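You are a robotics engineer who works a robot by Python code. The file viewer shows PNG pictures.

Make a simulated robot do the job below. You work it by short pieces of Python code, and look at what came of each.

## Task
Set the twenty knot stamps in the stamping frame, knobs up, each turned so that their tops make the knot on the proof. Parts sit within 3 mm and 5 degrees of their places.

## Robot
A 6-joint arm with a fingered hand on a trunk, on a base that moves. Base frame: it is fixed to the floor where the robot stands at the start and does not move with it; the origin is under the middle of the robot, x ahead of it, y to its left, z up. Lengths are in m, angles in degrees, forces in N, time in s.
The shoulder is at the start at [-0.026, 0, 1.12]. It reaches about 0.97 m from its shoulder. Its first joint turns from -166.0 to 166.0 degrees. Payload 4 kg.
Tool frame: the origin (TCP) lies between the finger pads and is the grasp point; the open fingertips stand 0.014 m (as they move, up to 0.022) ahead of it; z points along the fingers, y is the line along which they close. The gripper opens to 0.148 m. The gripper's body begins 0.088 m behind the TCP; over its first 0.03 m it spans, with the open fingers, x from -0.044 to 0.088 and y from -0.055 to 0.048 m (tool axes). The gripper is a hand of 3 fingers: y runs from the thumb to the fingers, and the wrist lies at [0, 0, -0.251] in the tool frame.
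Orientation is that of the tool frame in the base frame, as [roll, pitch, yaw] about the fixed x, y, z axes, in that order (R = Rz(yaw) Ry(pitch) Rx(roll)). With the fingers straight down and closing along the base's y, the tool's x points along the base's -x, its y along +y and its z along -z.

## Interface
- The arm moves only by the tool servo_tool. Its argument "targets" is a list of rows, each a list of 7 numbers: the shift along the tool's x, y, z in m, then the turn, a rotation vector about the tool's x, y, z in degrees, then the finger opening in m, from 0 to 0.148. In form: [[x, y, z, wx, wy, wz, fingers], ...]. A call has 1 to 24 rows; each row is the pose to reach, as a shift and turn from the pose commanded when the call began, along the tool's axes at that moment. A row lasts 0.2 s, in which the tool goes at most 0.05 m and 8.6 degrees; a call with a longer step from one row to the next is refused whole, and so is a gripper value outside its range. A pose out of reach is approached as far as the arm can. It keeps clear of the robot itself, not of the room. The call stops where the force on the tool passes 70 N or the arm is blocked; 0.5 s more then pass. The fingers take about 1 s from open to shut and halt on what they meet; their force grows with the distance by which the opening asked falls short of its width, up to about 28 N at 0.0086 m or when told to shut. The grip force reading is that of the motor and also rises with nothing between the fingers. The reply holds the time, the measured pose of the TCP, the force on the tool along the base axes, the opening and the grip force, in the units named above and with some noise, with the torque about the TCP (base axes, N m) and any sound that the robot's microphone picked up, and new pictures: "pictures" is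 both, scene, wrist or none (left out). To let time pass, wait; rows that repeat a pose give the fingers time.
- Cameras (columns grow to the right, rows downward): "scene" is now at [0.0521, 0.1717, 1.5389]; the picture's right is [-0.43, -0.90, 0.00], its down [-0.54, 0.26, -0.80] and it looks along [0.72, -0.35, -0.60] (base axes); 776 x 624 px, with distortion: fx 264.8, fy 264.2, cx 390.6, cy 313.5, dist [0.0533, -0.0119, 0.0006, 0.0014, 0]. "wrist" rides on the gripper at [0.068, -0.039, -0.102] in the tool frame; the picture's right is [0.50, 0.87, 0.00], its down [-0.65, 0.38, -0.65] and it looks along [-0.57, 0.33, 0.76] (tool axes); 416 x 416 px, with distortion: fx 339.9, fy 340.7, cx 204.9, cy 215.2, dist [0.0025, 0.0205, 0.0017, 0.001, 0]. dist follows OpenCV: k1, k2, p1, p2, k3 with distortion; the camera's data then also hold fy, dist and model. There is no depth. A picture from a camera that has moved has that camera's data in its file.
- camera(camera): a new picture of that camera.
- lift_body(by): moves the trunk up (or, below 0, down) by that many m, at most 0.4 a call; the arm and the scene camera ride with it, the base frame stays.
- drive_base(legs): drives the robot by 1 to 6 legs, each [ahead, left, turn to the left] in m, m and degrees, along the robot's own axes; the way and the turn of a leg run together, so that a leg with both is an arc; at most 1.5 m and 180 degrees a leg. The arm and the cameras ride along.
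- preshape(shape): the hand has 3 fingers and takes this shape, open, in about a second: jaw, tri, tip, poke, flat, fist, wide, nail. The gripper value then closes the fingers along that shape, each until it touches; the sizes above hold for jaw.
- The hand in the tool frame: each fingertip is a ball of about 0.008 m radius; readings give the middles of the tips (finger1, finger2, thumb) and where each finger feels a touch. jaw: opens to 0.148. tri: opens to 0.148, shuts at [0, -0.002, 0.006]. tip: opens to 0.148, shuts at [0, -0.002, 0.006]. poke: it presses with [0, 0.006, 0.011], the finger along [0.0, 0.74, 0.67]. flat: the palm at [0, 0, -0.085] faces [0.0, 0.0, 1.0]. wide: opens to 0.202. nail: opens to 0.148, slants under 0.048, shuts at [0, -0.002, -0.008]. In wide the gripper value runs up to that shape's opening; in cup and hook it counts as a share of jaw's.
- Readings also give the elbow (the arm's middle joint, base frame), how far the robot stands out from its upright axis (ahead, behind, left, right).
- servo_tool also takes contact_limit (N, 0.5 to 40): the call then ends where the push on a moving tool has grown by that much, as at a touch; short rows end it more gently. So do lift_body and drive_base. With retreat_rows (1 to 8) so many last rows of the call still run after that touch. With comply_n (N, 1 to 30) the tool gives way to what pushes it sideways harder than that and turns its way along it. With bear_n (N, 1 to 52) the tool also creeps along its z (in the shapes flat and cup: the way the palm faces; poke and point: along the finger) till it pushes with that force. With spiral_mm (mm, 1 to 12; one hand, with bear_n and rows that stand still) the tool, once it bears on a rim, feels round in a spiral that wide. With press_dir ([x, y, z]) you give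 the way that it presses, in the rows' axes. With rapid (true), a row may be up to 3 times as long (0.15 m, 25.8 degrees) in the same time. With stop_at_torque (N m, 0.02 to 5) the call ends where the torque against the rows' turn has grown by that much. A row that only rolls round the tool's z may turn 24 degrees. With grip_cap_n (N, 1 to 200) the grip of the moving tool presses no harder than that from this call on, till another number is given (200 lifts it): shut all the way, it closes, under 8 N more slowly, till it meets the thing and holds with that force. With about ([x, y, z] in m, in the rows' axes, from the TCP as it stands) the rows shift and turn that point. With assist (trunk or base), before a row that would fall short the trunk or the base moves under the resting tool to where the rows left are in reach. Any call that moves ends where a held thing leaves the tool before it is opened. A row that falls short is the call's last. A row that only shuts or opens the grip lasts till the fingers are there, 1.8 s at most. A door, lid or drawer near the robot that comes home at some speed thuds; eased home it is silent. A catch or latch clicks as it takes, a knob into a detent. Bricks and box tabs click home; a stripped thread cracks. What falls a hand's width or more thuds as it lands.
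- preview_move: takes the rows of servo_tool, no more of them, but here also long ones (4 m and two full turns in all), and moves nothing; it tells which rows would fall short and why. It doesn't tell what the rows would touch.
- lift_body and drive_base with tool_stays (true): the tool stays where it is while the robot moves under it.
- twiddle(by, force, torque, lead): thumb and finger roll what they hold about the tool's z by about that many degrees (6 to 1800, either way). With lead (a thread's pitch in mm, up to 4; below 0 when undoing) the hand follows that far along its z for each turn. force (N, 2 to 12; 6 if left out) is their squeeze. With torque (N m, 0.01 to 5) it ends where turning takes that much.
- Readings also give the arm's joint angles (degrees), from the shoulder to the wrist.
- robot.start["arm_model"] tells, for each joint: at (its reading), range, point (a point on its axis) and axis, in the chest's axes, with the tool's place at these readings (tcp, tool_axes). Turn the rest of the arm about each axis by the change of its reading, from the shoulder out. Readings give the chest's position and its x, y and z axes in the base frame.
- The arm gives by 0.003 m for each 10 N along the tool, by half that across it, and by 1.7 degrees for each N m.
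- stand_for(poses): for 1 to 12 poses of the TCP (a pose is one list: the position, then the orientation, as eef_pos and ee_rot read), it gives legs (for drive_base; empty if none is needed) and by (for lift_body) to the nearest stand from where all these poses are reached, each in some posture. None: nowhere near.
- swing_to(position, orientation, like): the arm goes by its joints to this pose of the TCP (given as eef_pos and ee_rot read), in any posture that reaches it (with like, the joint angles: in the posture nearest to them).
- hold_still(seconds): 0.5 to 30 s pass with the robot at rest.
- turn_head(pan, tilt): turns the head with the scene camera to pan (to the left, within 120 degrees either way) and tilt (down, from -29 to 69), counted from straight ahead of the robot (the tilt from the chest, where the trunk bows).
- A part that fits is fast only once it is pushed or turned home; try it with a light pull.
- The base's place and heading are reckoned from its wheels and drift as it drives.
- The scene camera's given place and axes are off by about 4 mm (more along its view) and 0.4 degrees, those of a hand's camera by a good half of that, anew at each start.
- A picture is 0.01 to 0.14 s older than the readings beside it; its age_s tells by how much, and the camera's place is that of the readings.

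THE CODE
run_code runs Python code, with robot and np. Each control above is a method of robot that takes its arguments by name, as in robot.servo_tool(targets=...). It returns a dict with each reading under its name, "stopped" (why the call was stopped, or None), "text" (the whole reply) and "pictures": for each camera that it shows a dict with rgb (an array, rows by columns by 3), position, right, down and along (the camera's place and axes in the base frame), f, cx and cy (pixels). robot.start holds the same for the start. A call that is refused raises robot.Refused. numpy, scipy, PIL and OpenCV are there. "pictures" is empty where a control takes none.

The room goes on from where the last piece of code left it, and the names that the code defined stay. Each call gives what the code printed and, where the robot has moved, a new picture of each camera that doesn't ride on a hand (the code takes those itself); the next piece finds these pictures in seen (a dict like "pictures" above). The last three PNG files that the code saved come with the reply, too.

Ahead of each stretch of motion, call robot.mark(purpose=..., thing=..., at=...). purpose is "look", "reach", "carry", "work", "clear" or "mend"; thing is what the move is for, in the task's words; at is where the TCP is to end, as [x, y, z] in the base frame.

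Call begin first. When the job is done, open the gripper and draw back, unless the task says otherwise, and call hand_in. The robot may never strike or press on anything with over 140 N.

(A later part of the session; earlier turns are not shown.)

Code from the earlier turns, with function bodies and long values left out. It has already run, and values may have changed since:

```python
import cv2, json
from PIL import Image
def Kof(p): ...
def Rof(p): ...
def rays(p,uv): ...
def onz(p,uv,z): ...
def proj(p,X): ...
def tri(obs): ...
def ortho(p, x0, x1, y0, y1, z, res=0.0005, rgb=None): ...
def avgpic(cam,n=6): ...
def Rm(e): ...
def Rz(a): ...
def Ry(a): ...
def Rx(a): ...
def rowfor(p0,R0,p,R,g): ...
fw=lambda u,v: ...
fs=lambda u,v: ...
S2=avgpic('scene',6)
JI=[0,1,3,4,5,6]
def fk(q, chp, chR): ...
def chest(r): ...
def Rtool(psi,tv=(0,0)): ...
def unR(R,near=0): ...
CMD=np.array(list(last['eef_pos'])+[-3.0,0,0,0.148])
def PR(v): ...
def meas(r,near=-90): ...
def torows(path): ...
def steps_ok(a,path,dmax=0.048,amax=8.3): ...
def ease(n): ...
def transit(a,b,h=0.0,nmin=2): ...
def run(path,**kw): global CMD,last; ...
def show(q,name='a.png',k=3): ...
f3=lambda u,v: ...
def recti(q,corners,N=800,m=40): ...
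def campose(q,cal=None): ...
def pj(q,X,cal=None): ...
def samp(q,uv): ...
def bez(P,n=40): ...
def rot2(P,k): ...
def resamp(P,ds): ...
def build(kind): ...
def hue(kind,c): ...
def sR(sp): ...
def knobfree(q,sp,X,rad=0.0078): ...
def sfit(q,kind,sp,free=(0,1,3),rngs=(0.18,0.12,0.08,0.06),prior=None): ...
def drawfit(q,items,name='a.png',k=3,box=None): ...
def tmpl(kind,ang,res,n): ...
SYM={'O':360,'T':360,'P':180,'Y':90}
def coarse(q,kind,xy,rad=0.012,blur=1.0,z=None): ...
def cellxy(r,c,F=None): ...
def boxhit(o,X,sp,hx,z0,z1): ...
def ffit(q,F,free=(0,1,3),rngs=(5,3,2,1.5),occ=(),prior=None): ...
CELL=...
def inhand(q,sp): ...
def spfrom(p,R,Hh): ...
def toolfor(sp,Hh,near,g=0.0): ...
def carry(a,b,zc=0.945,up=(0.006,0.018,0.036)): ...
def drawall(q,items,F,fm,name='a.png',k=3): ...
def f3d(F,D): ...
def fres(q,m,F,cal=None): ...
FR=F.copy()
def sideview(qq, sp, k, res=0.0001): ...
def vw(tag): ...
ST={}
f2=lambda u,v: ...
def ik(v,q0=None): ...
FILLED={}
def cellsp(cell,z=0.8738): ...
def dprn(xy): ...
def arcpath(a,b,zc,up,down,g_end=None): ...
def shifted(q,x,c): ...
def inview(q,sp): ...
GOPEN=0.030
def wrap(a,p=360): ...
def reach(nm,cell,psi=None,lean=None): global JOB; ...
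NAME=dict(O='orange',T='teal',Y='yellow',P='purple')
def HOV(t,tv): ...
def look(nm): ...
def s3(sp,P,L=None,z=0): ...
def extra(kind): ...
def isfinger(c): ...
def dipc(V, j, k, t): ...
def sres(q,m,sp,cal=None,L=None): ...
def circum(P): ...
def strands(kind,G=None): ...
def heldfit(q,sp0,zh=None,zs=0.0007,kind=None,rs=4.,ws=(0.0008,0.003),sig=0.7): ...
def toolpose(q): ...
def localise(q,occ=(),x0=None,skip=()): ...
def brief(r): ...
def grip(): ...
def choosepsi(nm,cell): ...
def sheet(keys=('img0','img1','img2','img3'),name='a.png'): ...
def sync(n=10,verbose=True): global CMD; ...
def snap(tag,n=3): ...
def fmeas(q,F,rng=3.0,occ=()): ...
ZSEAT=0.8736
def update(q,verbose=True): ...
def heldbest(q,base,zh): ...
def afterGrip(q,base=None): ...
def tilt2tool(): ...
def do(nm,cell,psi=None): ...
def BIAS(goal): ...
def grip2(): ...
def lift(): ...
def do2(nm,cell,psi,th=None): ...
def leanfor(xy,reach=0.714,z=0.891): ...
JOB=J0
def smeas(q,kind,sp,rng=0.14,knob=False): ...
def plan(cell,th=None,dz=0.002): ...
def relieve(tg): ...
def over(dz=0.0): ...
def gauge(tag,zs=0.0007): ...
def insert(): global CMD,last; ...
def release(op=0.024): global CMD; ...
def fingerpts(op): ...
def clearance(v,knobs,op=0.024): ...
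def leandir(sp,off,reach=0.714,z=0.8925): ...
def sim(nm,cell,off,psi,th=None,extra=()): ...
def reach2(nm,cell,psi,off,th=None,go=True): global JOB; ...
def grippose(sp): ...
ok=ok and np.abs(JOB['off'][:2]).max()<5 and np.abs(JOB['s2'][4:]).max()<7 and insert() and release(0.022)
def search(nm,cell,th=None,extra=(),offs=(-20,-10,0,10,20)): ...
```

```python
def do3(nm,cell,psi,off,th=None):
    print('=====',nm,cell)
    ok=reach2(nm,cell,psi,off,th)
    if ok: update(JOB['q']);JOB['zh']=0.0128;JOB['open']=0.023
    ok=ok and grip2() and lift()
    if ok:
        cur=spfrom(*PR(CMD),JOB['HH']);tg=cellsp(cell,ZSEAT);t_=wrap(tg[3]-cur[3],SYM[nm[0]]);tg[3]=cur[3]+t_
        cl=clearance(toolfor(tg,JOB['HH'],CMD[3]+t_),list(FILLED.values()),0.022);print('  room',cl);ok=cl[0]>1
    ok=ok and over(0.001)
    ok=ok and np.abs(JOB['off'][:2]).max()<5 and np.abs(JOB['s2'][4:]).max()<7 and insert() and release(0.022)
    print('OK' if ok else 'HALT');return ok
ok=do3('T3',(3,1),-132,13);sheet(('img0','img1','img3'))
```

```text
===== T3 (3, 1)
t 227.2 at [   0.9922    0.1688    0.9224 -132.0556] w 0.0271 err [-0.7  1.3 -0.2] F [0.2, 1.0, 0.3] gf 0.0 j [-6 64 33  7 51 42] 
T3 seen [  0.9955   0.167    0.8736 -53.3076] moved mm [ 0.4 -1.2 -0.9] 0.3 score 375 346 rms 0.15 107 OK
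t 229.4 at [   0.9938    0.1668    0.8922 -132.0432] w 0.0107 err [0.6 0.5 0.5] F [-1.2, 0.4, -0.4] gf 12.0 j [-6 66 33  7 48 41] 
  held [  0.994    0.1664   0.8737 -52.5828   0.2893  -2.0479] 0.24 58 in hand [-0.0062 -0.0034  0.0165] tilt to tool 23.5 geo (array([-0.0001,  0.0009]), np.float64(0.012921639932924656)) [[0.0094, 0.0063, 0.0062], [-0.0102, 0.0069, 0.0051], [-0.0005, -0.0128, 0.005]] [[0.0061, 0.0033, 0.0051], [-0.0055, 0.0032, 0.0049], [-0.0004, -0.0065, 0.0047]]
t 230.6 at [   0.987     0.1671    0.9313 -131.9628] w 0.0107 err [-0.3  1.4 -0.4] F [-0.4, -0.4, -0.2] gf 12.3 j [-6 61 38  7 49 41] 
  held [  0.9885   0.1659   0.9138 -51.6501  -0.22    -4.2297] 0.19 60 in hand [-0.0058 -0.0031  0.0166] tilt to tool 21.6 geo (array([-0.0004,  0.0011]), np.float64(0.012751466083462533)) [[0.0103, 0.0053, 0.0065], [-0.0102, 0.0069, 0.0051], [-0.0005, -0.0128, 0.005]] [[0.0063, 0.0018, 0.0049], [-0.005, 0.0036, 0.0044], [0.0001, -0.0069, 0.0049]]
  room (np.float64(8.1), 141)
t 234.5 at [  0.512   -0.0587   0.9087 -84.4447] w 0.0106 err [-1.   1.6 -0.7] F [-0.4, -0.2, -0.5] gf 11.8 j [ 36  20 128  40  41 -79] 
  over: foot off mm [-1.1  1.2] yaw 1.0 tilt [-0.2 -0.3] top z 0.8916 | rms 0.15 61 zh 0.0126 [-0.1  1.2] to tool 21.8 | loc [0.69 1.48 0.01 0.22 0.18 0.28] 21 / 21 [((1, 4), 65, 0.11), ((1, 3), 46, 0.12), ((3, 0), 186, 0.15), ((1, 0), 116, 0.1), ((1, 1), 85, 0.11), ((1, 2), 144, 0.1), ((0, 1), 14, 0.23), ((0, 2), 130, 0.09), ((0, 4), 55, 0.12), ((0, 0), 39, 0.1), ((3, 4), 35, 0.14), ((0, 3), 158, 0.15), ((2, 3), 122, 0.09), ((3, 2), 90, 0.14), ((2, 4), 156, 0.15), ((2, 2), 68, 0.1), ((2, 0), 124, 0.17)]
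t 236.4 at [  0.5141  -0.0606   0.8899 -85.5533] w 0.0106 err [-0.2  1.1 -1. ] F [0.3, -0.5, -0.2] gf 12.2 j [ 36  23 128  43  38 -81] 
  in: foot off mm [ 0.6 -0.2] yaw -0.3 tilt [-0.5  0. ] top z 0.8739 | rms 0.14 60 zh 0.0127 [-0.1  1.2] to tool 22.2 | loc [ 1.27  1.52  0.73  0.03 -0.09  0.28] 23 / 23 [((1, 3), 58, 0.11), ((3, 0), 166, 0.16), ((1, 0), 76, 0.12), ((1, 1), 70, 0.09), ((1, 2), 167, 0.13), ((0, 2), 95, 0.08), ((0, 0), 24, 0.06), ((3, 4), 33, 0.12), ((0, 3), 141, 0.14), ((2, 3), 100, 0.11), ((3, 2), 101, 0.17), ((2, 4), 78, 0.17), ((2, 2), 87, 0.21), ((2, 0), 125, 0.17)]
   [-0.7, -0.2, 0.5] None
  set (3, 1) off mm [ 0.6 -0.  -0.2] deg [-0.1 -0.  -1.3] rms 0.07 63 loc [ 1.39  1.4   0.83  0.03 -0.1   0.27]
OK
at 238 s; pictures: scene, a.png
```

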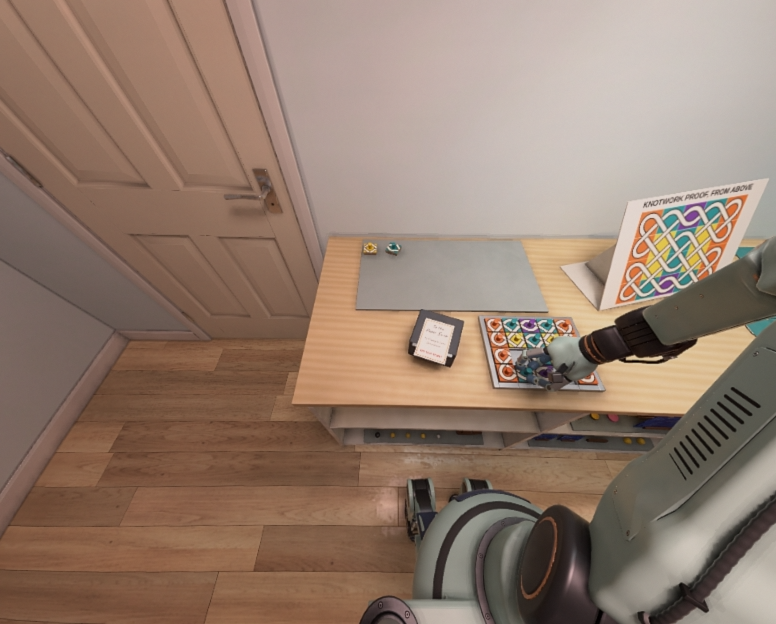

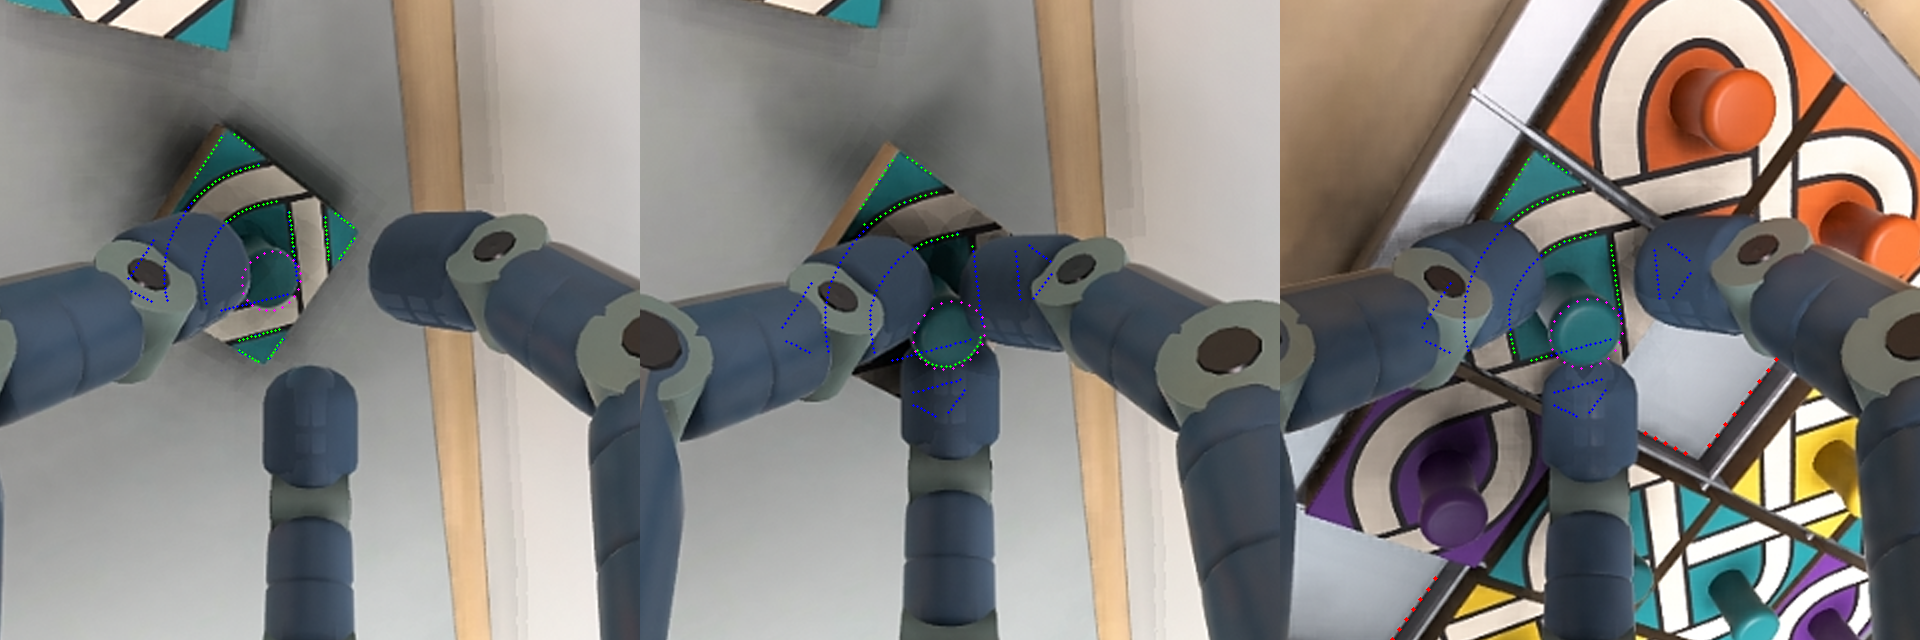

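```python
def pathroom(path):
    P=[CMD]+list(path);best=999
    for a,b in zip(P[:-1],P[1:]):
        for f in (0.5,1):
            v=a+(b-a)*f;best=min(best,clearance(v,[np.array([9,9,0])],0.028)[1])
            if v[6]<0.01:
                X=s3(spfrom(*PR(v),JOB['HH']),np.array([[1,1],[1,-1],[-1,1],[-1,-1.]]),z=-0.014);best=min(best,min(np.hypot(max(dprn(x),0),max(x[2]-0.9225,0)) for x in X)*1e3)
    return best
_run=run
def run(path,**kw):
    if len(path)>8:
        c=pathroom(path);print('  printer room mm',round(c))
        assert c>15
    return _run(path,**kw)
ok=do3('T2',(3,3),-107,15);sheet(('img0','img1','img3'))
```

```text
===== T2 (3, 3)
  printer room mm 48
t 241.8 at [   0.9925    0.2431    0.9235 -107.0321] w 0.0286 err [-0.6  1.1  1.1] F [-0.1, 0.3, 0.5] gf 0.1 j [-11  64  33  10  48  20] 
T2 seen [  0.9956   0.2438   0.8735 -26.7407] moved mm [ 0.2  0.7 -1. ] 0.6 score 310 267 rms 0.14 110 OK
t 244.1 at [   0.9943    0.2429    0.892  -107.0321] w 0.0094 err [1.  0.3 0.5] F [-0.6, -0.2, 0.8] gf 8.6 j [-11  67  33  10  46  19] 
  held [  0.9971   0.243    0.8733 -28.5807  -1.9673  -2.4375] 0.24 64 in hand [-0.0047 -0.0032  0.0177] tilt to tool 27.3 geo (array([-0.0006,  0.0004]), np.float64(0.013425469191861779)) [[0.0115, 0.0073, 0.0059], [-0.0105, 0.0048, 0.0063], [0.0013, -0.0113, 0.0053]] [[0.0071, 0.0051, 0.0051], [-0.0052, 0.0038, 0.0054], [0.0001, -0.0058, 0.0065]]
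t 245.4 at [   0.9874    0.2424    0.9315 -107.0492] w 0.0093 err [0.  0.8 0. ] F [0.0, 0.7, 0.1] gf 8.5 j [-11  62  37  10  47  20] 
  held [  0.9917   0.2417   0.9132 -27.6758  -2.7822  -5.2816] 0.2 59 in hand [-0.0048 -0.0027  0.018 ] tilt to tool 25.3 geo (array([-0.0006,  0.0006]), np.float64(0.013590587013873247)) [[0.0115, 0.0073, 0.0059], [-0.0098, 0.0058, 0.0055], [0.0013, -0.0113, 0.0053]] [[0.0069, 0.0039, 0.0047], [-0.0046, 0.0036, 0.0053], [-0.0002, -0.0064, 0.0062]]
  room (np.float64(5.5), 238)
  printer room mm 68
t 249.7 at [  0.504   -0.1582   0.9105 -84.8137] w 0.0092 err [-0.2 -0.1  0.4] F [0.2, -0.1, -0.3] gf 8.9 j [ 49  27 118  41  48 -90] 
  over: foot off mm [0.8 0.7] yaw -0.7 tilt [ 0.5 -0.9] top z 0.8936 | rms 0.16 62 zh 0.0133 [-1.2  1.1] to tool 24.5 | loc [ 2.1   0.95  1.75  0.17  0.21 -0.15] 14 / 14 [((1, 4), 160, 0.16), ((1, 3), 86, 0.1), ((1, 1), 141, 0.09), ((1, 2), 83, 0.12), ((0, 1), 40, 0.19), ((0, 2), 62, 0.1), ((0, 4), 186, 0.13), ((3, 4), 73, 0.23), ((0, 3), 25, 0.1), ((2, 3), 31, 0.18), ((3, 2), 172, 0.11), ((2, 4), 82, 0.1), ((2, 2), 124, 0.1)]
t 251.4 at [  0.5034  -0.159    0.8901 -84.019 ] w 0.0092 err [-0.4 -0.5  0.4] F [0.6, 0.7, 1.7] gf 8.6 j [ 49  29 118  42  46 -92] 
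  in: foot off mm [ 0.4 -0.3] yaw 0.1 tilt [-0.4 -0.6] top z 0.8737 | rms 0.14 62 zh 0.0131 [-0.8  0.8] to tool 24.8 | loc [ 2.22  0.78  1.98  0.22 -0.1   0.06] 7 / 7 [((1, 4), 187, 0.13), ((1, 3), 81, 0.07), ((1, 1), 39, 0.17), ((1, 2), 74, 0.13), ((0, 2), 22, 0.14), ((0, 4), 131, 0.1), ((3, 4), 108, 0.26), ((0, 3), 10, 0.28), ((2, 3), 51, 0.08), ((3, 2), 155, 0.1), ((2, 4), 83, 0.17), ((2, 2), 113, 0.1)]
   [0.1, -0.3, 4.5] [None, None, [-0.0049, -0.0191, 0.014]]
  set (3, 3) off mm [-0.1 -0.3 -0. ] deg [ 0.1  0.4 -0.8] rms 0.06 64 loc [ 2.19  0.73  2.2   0.18 -0.05  0.01]
OK
at 253 s; pictures: scene, a.png
```

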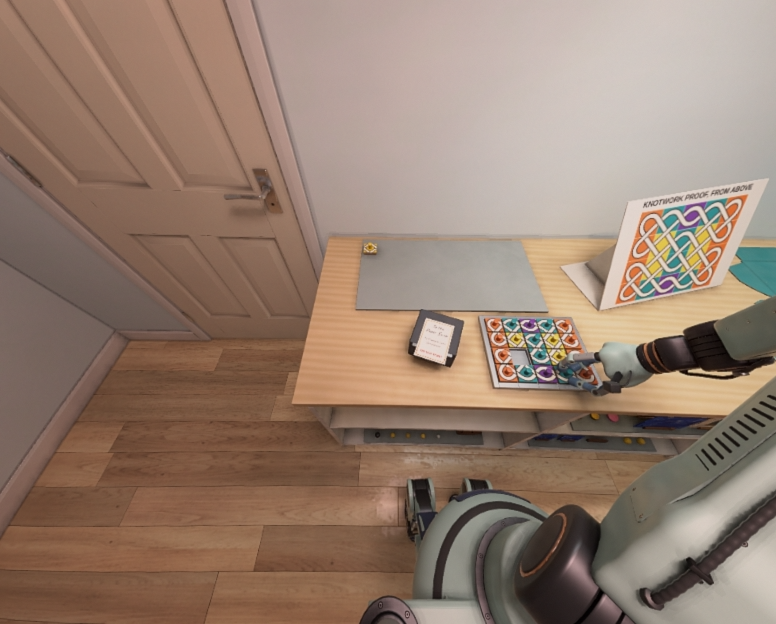

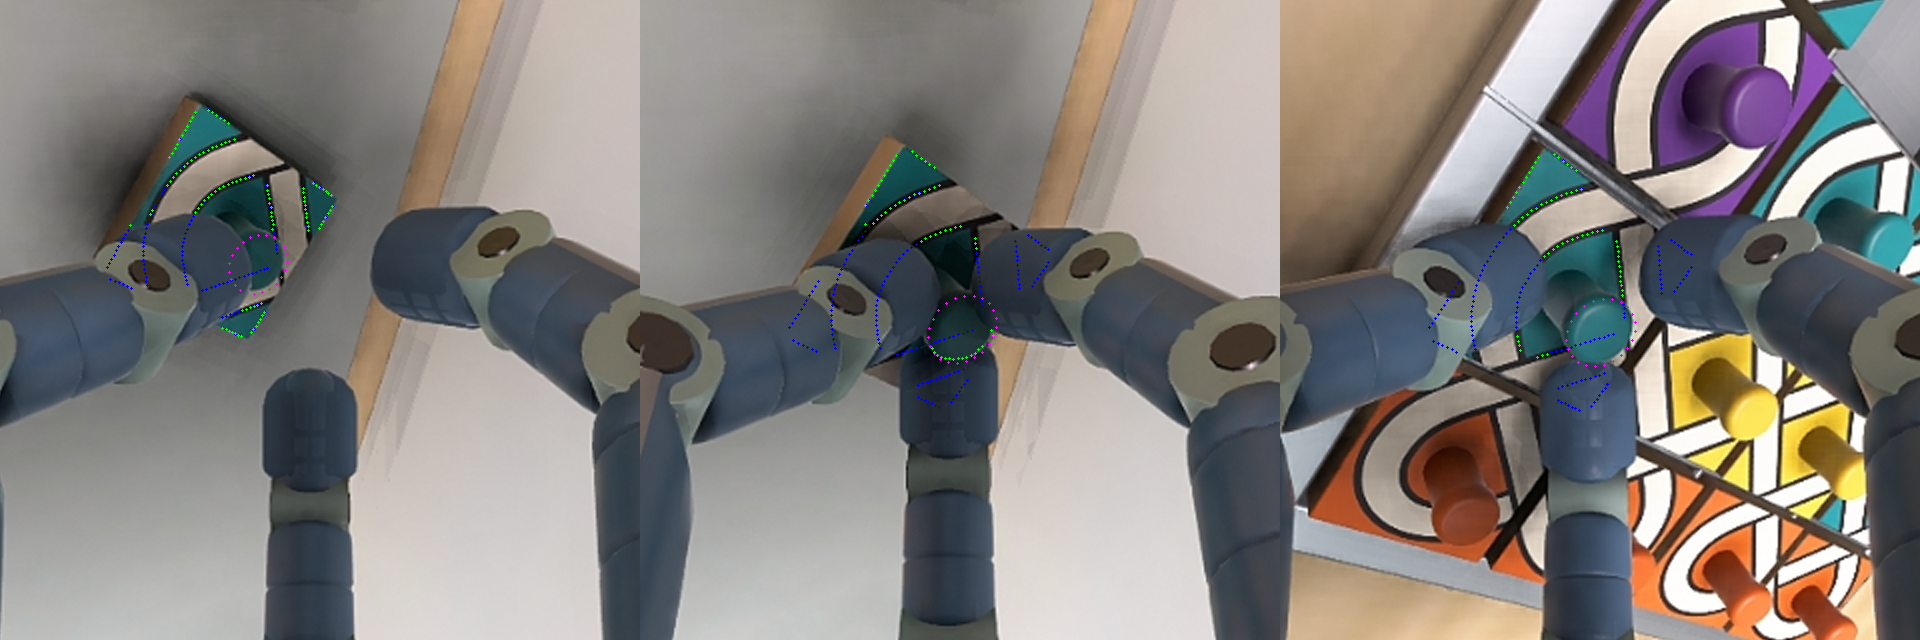

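```python
ST['Y1']['sp'][:2]=[0.9975,0.3262]
ok=reach2('Y1',(2,1),-147,-4);print(JOB['t'])
if ok: JOB['zh']=0.0132;JOB['open']=0.022;ok=grip2() and lift()
print(ok);sheet(('img0','imgG','img1'))
if ok:
    cur=spfrom(*PR(CMD),JOB['HH']);tg=cellsp((2,1),ZSEAT);t_=wrap(tg[3]-cur[3],90);tg[3]=cur[3]+t_
    print('room',clearance(toolfor(tg,JOB['HH'],CMD[3]+t_),list(FILLED.values()),0.021));plan((2,1))
```

```text
printer room mm 37
t 257.3 at [   0.9946    0.3253    0.9244 -147.3135] w 0.0275 err [ 0.  -0.3  2.2] F [0.5, -0.7, -0.2] gf 0.1 j [-20  65  34  -8  41  78] 
Y1 seen [ 0.997   0.3269  0.8721 -3.1117] moved mm [-0.5  0.7 -2.4] 2.9 score 197 162 rms 0.14 103 OK
33.0
t 259.3 at [   0.9942    0.3266    0.8914 -147.2411] w 0.0093 err [0.1 0.3 1.6] F [-0.3, -0.6, 1.6] gf 8.2 j [-20  68  34  -8  38  78] 
  held [ 0.997   0.327   0.8726 -3.1074 -0.0493 -0.4364] 0.26 72 in hand [-0.0064 -0.0025  0.0161] tilt to tool 32.6 geo (array([-0.0003,  0.0007]), np.float64(0.012597767127534347)) [[0.0125, 0.0063, 0.0059], [-0.0101, 0.006, 0.0059], [0.0004, -0.0124, 0.0066]] [[0.0081, 0.0039, 0.0047], [-0.0046, 0.0026, 0.0089], [0.0002, -0.0054, 0.0064]]
t 260.6 at [   0.9886    0.3242    0.9304 -147.2411] w 0.0104 err [ 0.3 -0.5  0.6] F [-0.1, 0.1, 0.0] gf 8.3 j [-20  62  39  -8  39  78] 
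  held [ 0.9914  0.3254  0.9128 -5.6313  1.9892 -5.5699] 0.21 73 in hand [-0.0061 -0.0024  0.0159] tilt to tool 27.2 geo (array([0.    , 0.0021]), np.float64(0.012276054171471299)) [[0.0117, 0.0076, 0.0061], [-0.0101, 0.0053, 0.0043], [-0.0001, -0.0113, 0.0055]] [[0.0055, 0.0037, 0.0034], [-0.0055, 0.0034, 0.0053], [-0.0001, -0.0073, 0.006]]
True
room (np.float64(5.3), 119)
(2, 1) turn 2 goal [   0.561   -0.064    0.91  -145.076    5.682  -26.549    0.   ]
[[18, 8, 133, 69, 19, -29, 0], [25, 8, 136, 73, 21, -40, 0], [30, 10, 138, 78, 23, -50, 0], [32, 12, 139, 83, 23, -57, 0], [32, 15, 139, 91, 23, -65, 0], [31, 16, 139, 95, 23, -69, 0], [31, 19, 139, 103, 24, -78, 0]]
   every row is in reach
at 261 s; pictures: scene, a.png
```

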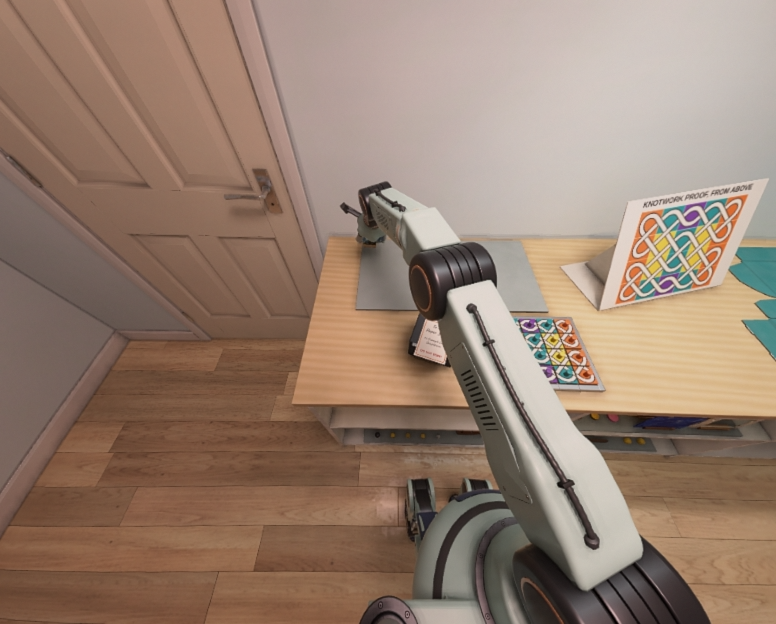

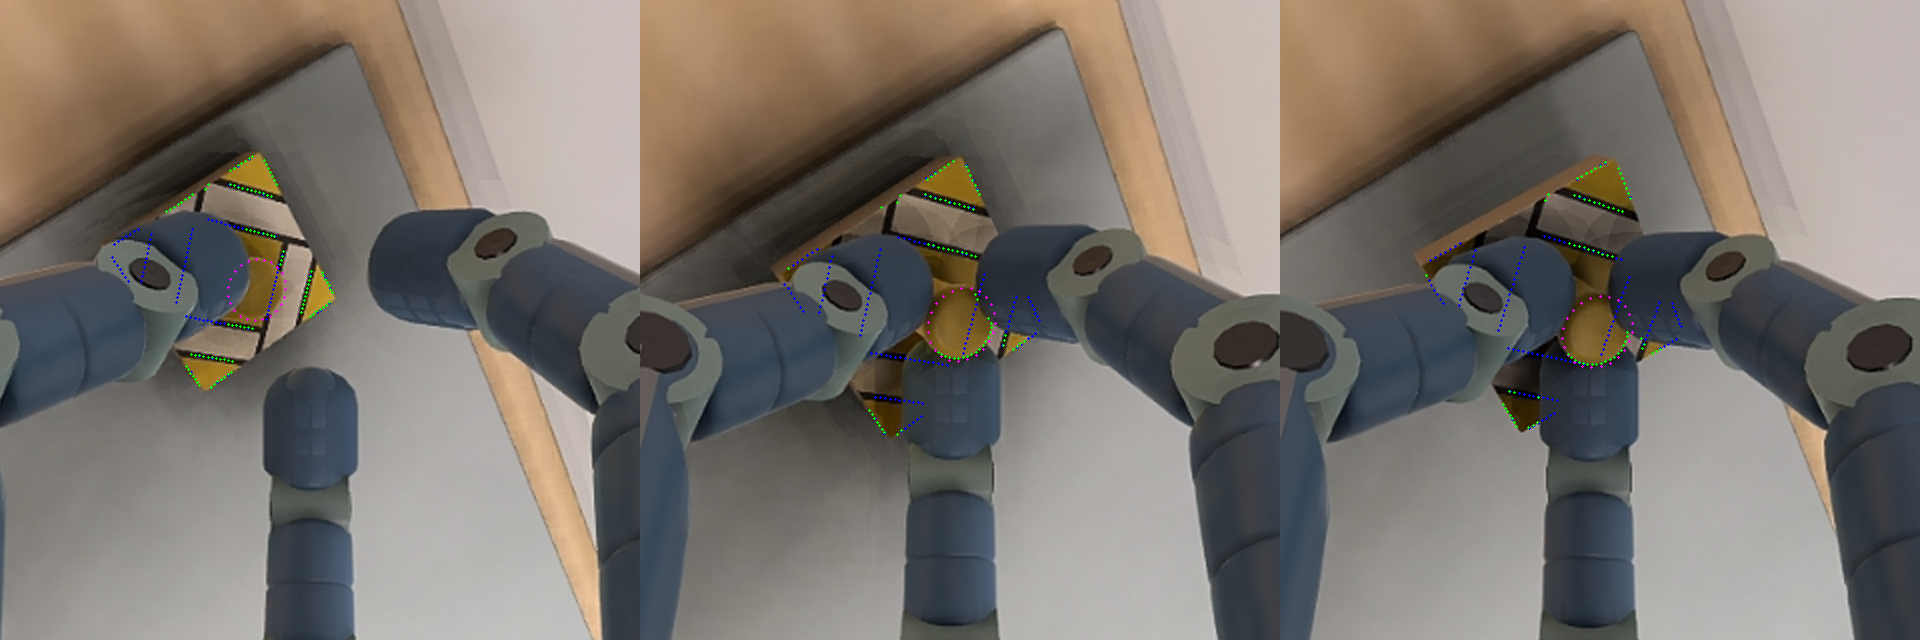

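```python
ok=over(0.002)
ok=ok and np.abs(JOB['off'][:2]).max()<5 and np.abs(JOB['s2'][4:]).max()<7 and insert() and release(0.020);print(ok);sheet(('img2','img3'))
```

```text
printer room mm 31
t 264.8 at [   0.5591   -0.0641    0.9096 -144.9922] w 0.0099 err [-0.1 -0.3 -0.1] F [0.4, 0.3, 0.4] gf 7.9 j [ 31  16 139  95  23 -69] 
  over: foot off mm [2.2 0.6] yaw 0.3 tilt [ 1.3 -1.7] top z 0.8942 | rms 0.19 83 zh 0.0121 [-0.2  0.6] to tool 25.2 | loc [ 2.93  0.24  1.53  0.08 -0.    0.09] 0 / 0 [((1, 4), 125, 0.13), ((1, 3), 113, 0.06), ((3, 0), 89, 0.19), ((1, 0), 109, 0.16), ((1, 1), 106, 0.08), ((1, 2), 68, 0.17), ((0, 1), 174, 0.12), ((0, 2), 121, 0.2), ((3, 4), 34, 0.1), ((0, 3), 13, 0.16), ((2, 3), 105, 0.12), ((3, 2), 188, 0.18), ((2, 4), 189, 0.15), ((2, 2), 41, 0.06), ((2, 0), 178, 0.23), ((3, 1), 41, 0.09), ((3, 3), 110, 0.4)]
t 266.7 at [   0.5576   -0.0639    0.8894 -144.9651] w 0.0088 err [-0.2 -0.2  0.6] F [-0.3, -1.0, 2.1] gf 11.7 j [ 30  19 139 101  21 -75] 
  in: foot off mm [0.2 0.4] yaw 0.4 tilt [-0.  0.] top z 0.8739 | rms 0.18 91 zh 0.0121 [-1.   1.5] to tool 25.5 | loc [ 2.81  0.7   2.21  0.48 -0.2   0.34] 0 / 0 [((1, 4), 75, 0.1), ((1, 3), 93, 0.06), ((3, 0), 82, 0.24), ((1, 0), 100, 0.16), ((1, 1), 112, 0.1), ((1, 2), 63, 0.21), ((0, 1), 147, 0.09), ((0, 2), 93, 0.16), ((3, 4), 47, 0.1), ((0, 3), 26, 0.31), ((2, 3), 134, 0.14), ((3, 2), 152, 0.18), ((2, 4), 180, 0.13), ((2, 2), 75, 0.17), ((2, 0), 155, 0.32), ((3, 1), 43, 0.15), ((3, 3), 88, 0.51)]
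   [-0.4, -0.1, 2.5] [None, [-0.0146, 0.0032, 0.0141], [-0.0057, -0.0179, 0.0131]]
  set (2, 1) off mm [0.2 0.4 0. ] deg [ 0.4 -0.2  0.4] rms 0.15 79 loc [ 2.64  0.84  2.08  0.49 -0.18  0.37]
True
at 268 s; pictures: scene, a.png
```

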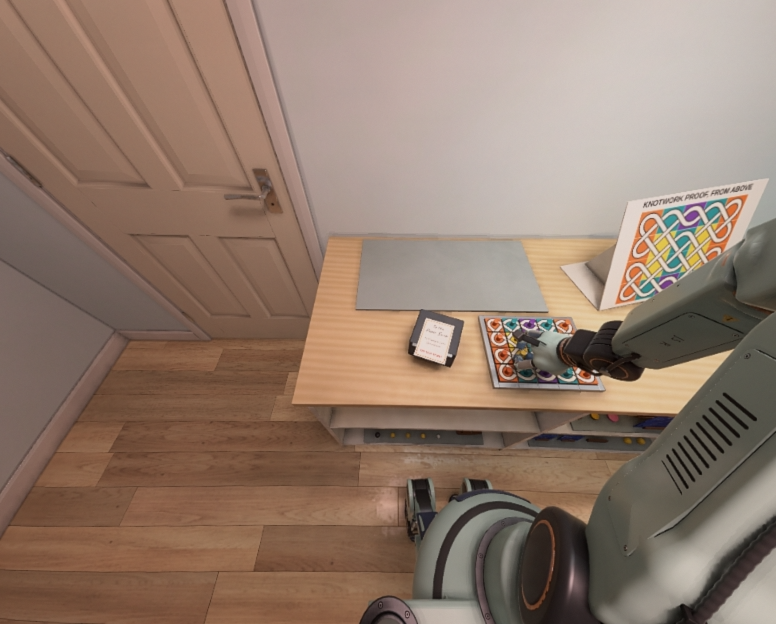

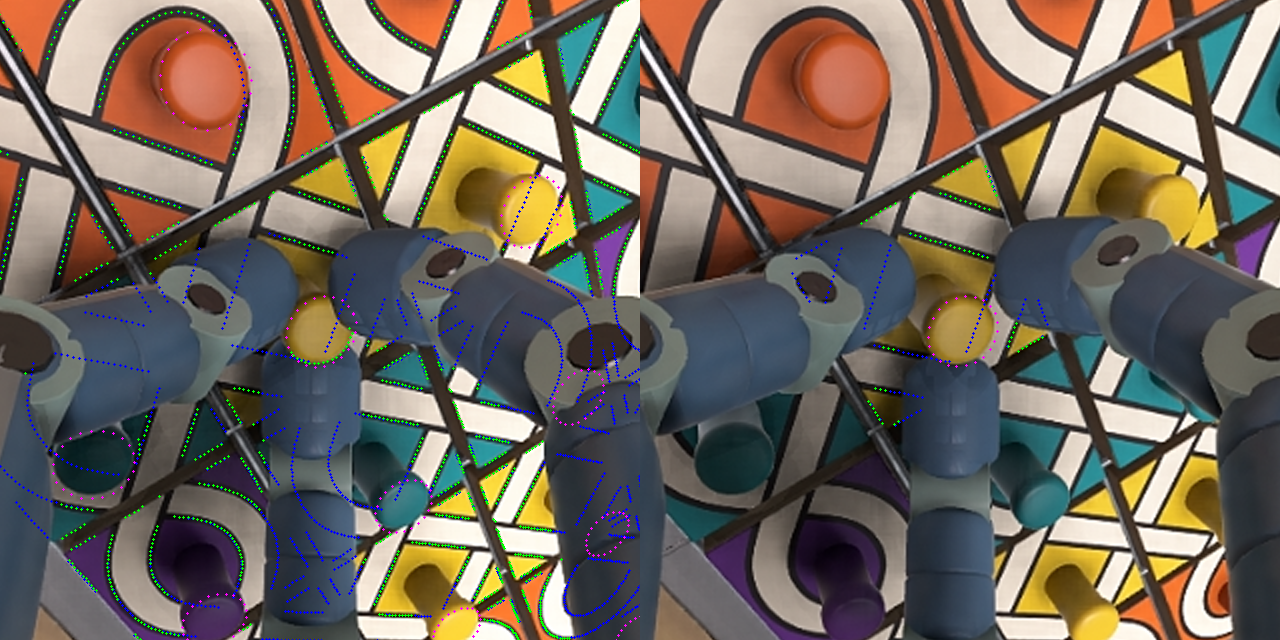

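```python
a=CMD.copy();path=[a+[0,0,z,0,0,0,g] for z,g in ((0.004,0.0),(0.013,0.005),(0.03,0.007))]
end=np.array([0.565,-0.02,1.07,-122,0,0,0.148])
mid=transit(path[-1],end,0.0)
for v in mid: v[6]=0.027+(0.148-0.027)*np.clip((v[2]-0.94)/(1.06-0.94),0,1)
path+=mid
print(robot.preview_move(targets=torows(path))['text'])
robot.mark(purpose="clear",thing="knot stamps in the stamping frame",at=[float(x) for x in end[:3]])
r=_run(path);brief(r)
q=snap('final',6);q2,info=localise(q,x0=[2,0,1,0,0,0]);print(info['x'])
for cell in sorted(CELL):
    k=CELL[cell][0];tg=cellsp(cell);c_,s1,s2=coarse(q2,k,tg[:2],rad=0.004,z=0.8738)
    a,m=sfit(q2,k,tg,free=(0,1,3));b,m6=sfit(q2,k,a,free=range(6),rngs=(0.1,0.07))
    print(cell,k,'turn by pattern',round(wrap(c_[3]-tg[3],SYM[k])),'off mm',((a-tg)[:2]*1e3).round(1),'deg',round((a-tg)[3],1),'| z',round((b-tg)[2]*1e3,1),'tilt',b[4:].round(1),m and (round(m['rms'],2),m['in']))
g=np.arange(-0.115,0.115,0.00025);h=np.arange(-0.14,0.14,0.00025);A,B=np.meshgrid(-g,-h,indexing='ij')
X=np.stack([A,B,A*0],-1)@Rz(FR[3]).T+[FR[0],FR[1],0.8738]
Image.fromarray(np.nan_to_num(samp(q2,pj(q2,X))).clip(0,255).astype(np.uint8)).save('a.png')
src=np.array([(1286,424),(1496,390),(1442,574),(1232,609)],float);src=((src+.5)/2-.5).astype(np.float32)
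H=cv2.getPerspectiveTransform(src,np.float32([(80,76),(1040,76),(1040,844),(80,844)]))
Image.fromarray(cv2.warpPerspective(S2['rgb'],H,(1120,920),flags=cv2.INTER_LANCZOS4)).save('b.png')
show(q,'c.png',2)
```

```text
every row is in reach
fingertips at the last pose, as now bent (base frame): [[0.581, -0.011, 1.064], [0.565, -0.036, 1.065], [0.552, -0.011, 1.065]]
t 270.4 at [   0.565    -0.0208    1.0725 -122.    ] w 0.1405 err [ 0.  -0.8  2.5] F [-0.4, 0.0, 0.3] gf 0.1 j [ 14   1 116   2  56  13] 
[ 1.5256  0.4671  2.0214  0.0211 -0.0853  0.0512]
(0, 0) O turn by pattern 1 off mm [0.4 0.5] deg 0.2 | z 1.3 tilt [0.3 0.6] (np.float64(0.14), 201)
(0, 1) T turn by pattern 1 off mm [0.3 0.3] deg 0.2 | z 0.8 tilt [-0.4  0.5] (np.float64(0.16), 191)
(0, 2) P turn by pattern -2 off mm [-0.5 -0.2] deg -0.5 | z 0.6 tilt [-0.1  0. ] (np.float64(0.16), 192)
(0, 3) T turn by pattern -2 off mm [-0.   0.4] deg -0.3 | z 0.7 tilt [-1.2  0.2] (np.float64(0.19), 194)
(0, 4) O turn by pattern 1 off mm [ 0.3 -0.4] deg -0.1 | z 1.8 tilt [-0.4 -0.2] (np.float64(0.18), 186)
(1, 0) O turn by pattern 1 off mm [-0.5  0.3] deg -0.0 | z 0.5 tilt [ 0.2 -0.8] (np.float64(0.1), 198)
(1, 1) Y turn by pattern 1 off mm [0.1 0.1] deg -0.1 | z 0.1 tilt [0.  0.4] (np.float64(0.09), 168)
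(1, 2) T turn by pattern -2 off mm [ 0.5 -0.4] deg 0.3 | z -0.5 tilt [-2.   0.4] (np.float64(0.18), 178)
(1, 3) Y turn by pattern 1 off mm [-0.6 -0.3] deg 0.1 | z -0.3 tilt [-1.   0.3] (np.float64(0.14), 165)
(1, 4) O turn by pattern -2 off mm [0.3 0.5] deg 0.1 | z 1.6 tilt [-0.4  0.4] (np.float64(0.19), 175)
(2, 0) O turn by pattern 1 off mm [ 0.5 -0.3] deg 0.2 | z 1.3 tilt [0.9 1.5] (np.float64(0.11), 211)
(2, 1) Y turn by pattern 1 off mm [0.2 0.3] deg 0.4 | z 0.3 tilt [0.  0.2] (np.float64(0.07), 163)
(2, 2) T turn by pattern 1 off mm [ 0.4 -0.5] deg -0.1 | z -1.4 tilt [-2.8  0.8] (np.float64(0.16), 175)
(2, 3) Y turn by pattern 1 off mm [-0.4  0.4] deg -0.0 | z -0.3 tilt [-0.9  0.1] (np.float64(0.11), 162)
(2, 4) O turn by pattern 1 off mm [-0.1 -0.4] deg 0.5 | z 2.1 tilt [-0.2  0. ] (np.float64(0.18), 185)
(3, 0) O turn by pattern 1 off mm [ 0.5 -0.6] deg 0.0 | z 0.9 tilt [ 0.1 -0.4] (np.float64(0.09), 202)
(3, 1) T turn by pattern -2 off mm [ 0.5 -0. ] deg 0.1 | z 0.2 tilt [-0.8 -0. ] (np.float64(0.11), 188)
(3, 2) P turn by pattern -2 off mm [0.5 0.3] deg -0.1 | z 1.0 tilt [-0.   0.1] (np.float64(0.19), 193)
(3, 3) T turn by pattern -2 off mm [-0.5 -0.2] deg -0.3 | z -0.5 tilt [-2.  0.] (np.float64(0.21), 180)
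(3, 4) O turn by pattern 1 off mm [-0.3  0.4] deg 0.2 | z 2.2 tilt [0.1 0.5] (np.float64(0.15), 166)
at 270 s; pictures: scene, a.png, b.png, c.png
```

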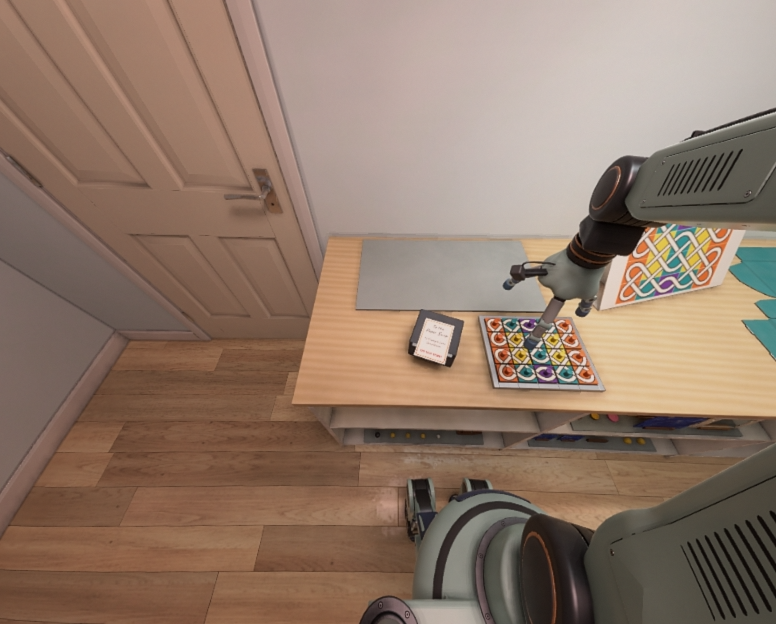

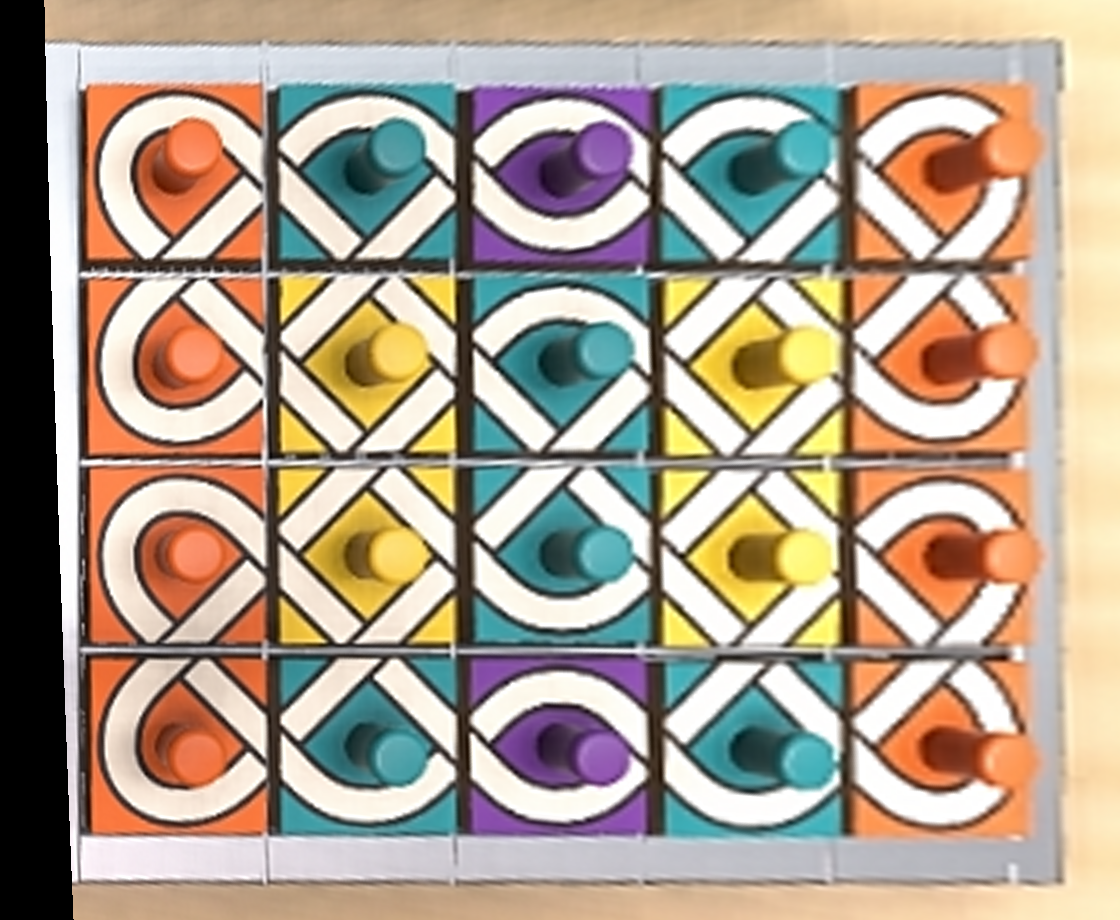

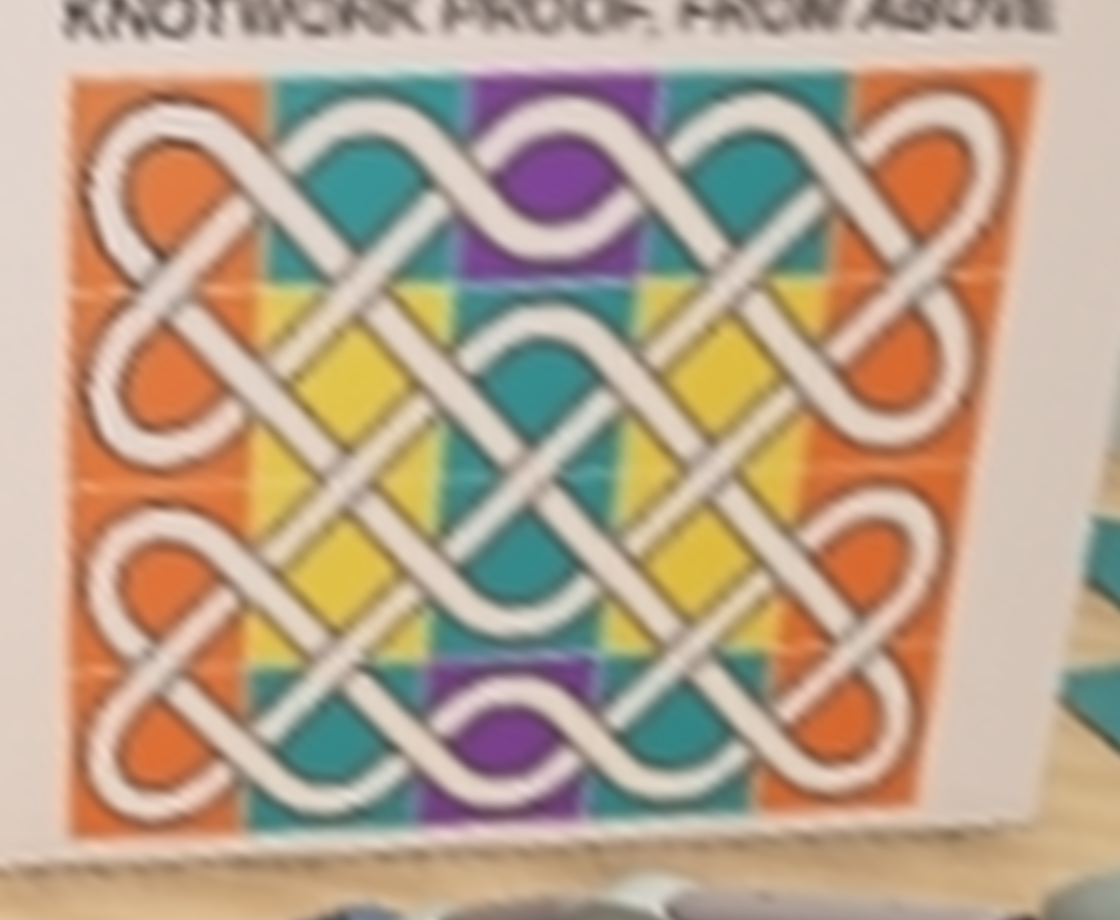

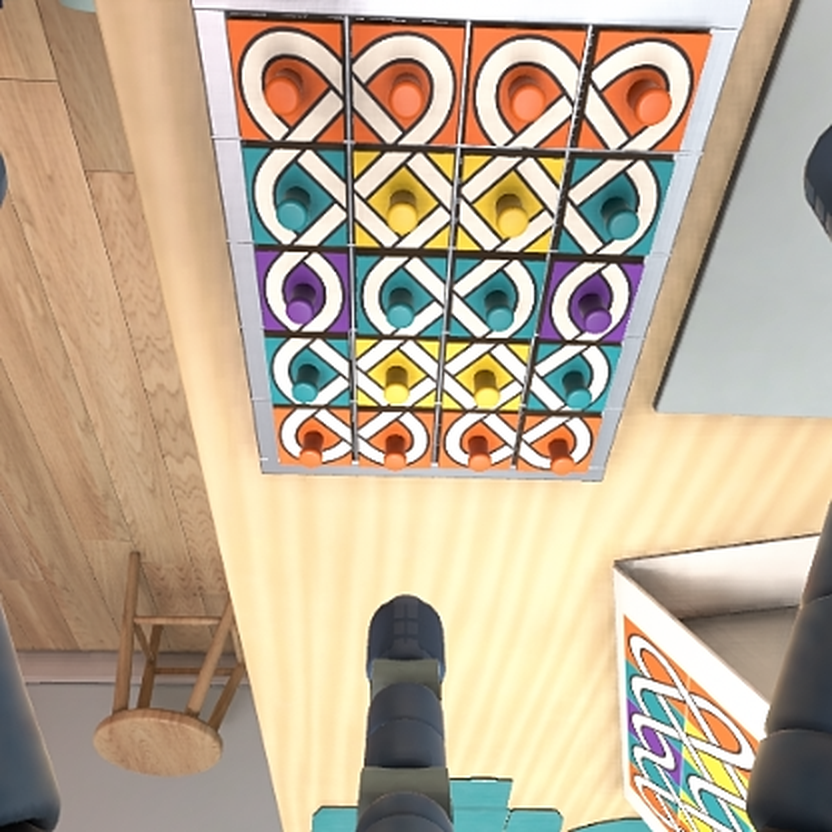

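Request:
hand_in()

```text
Handed in.
```

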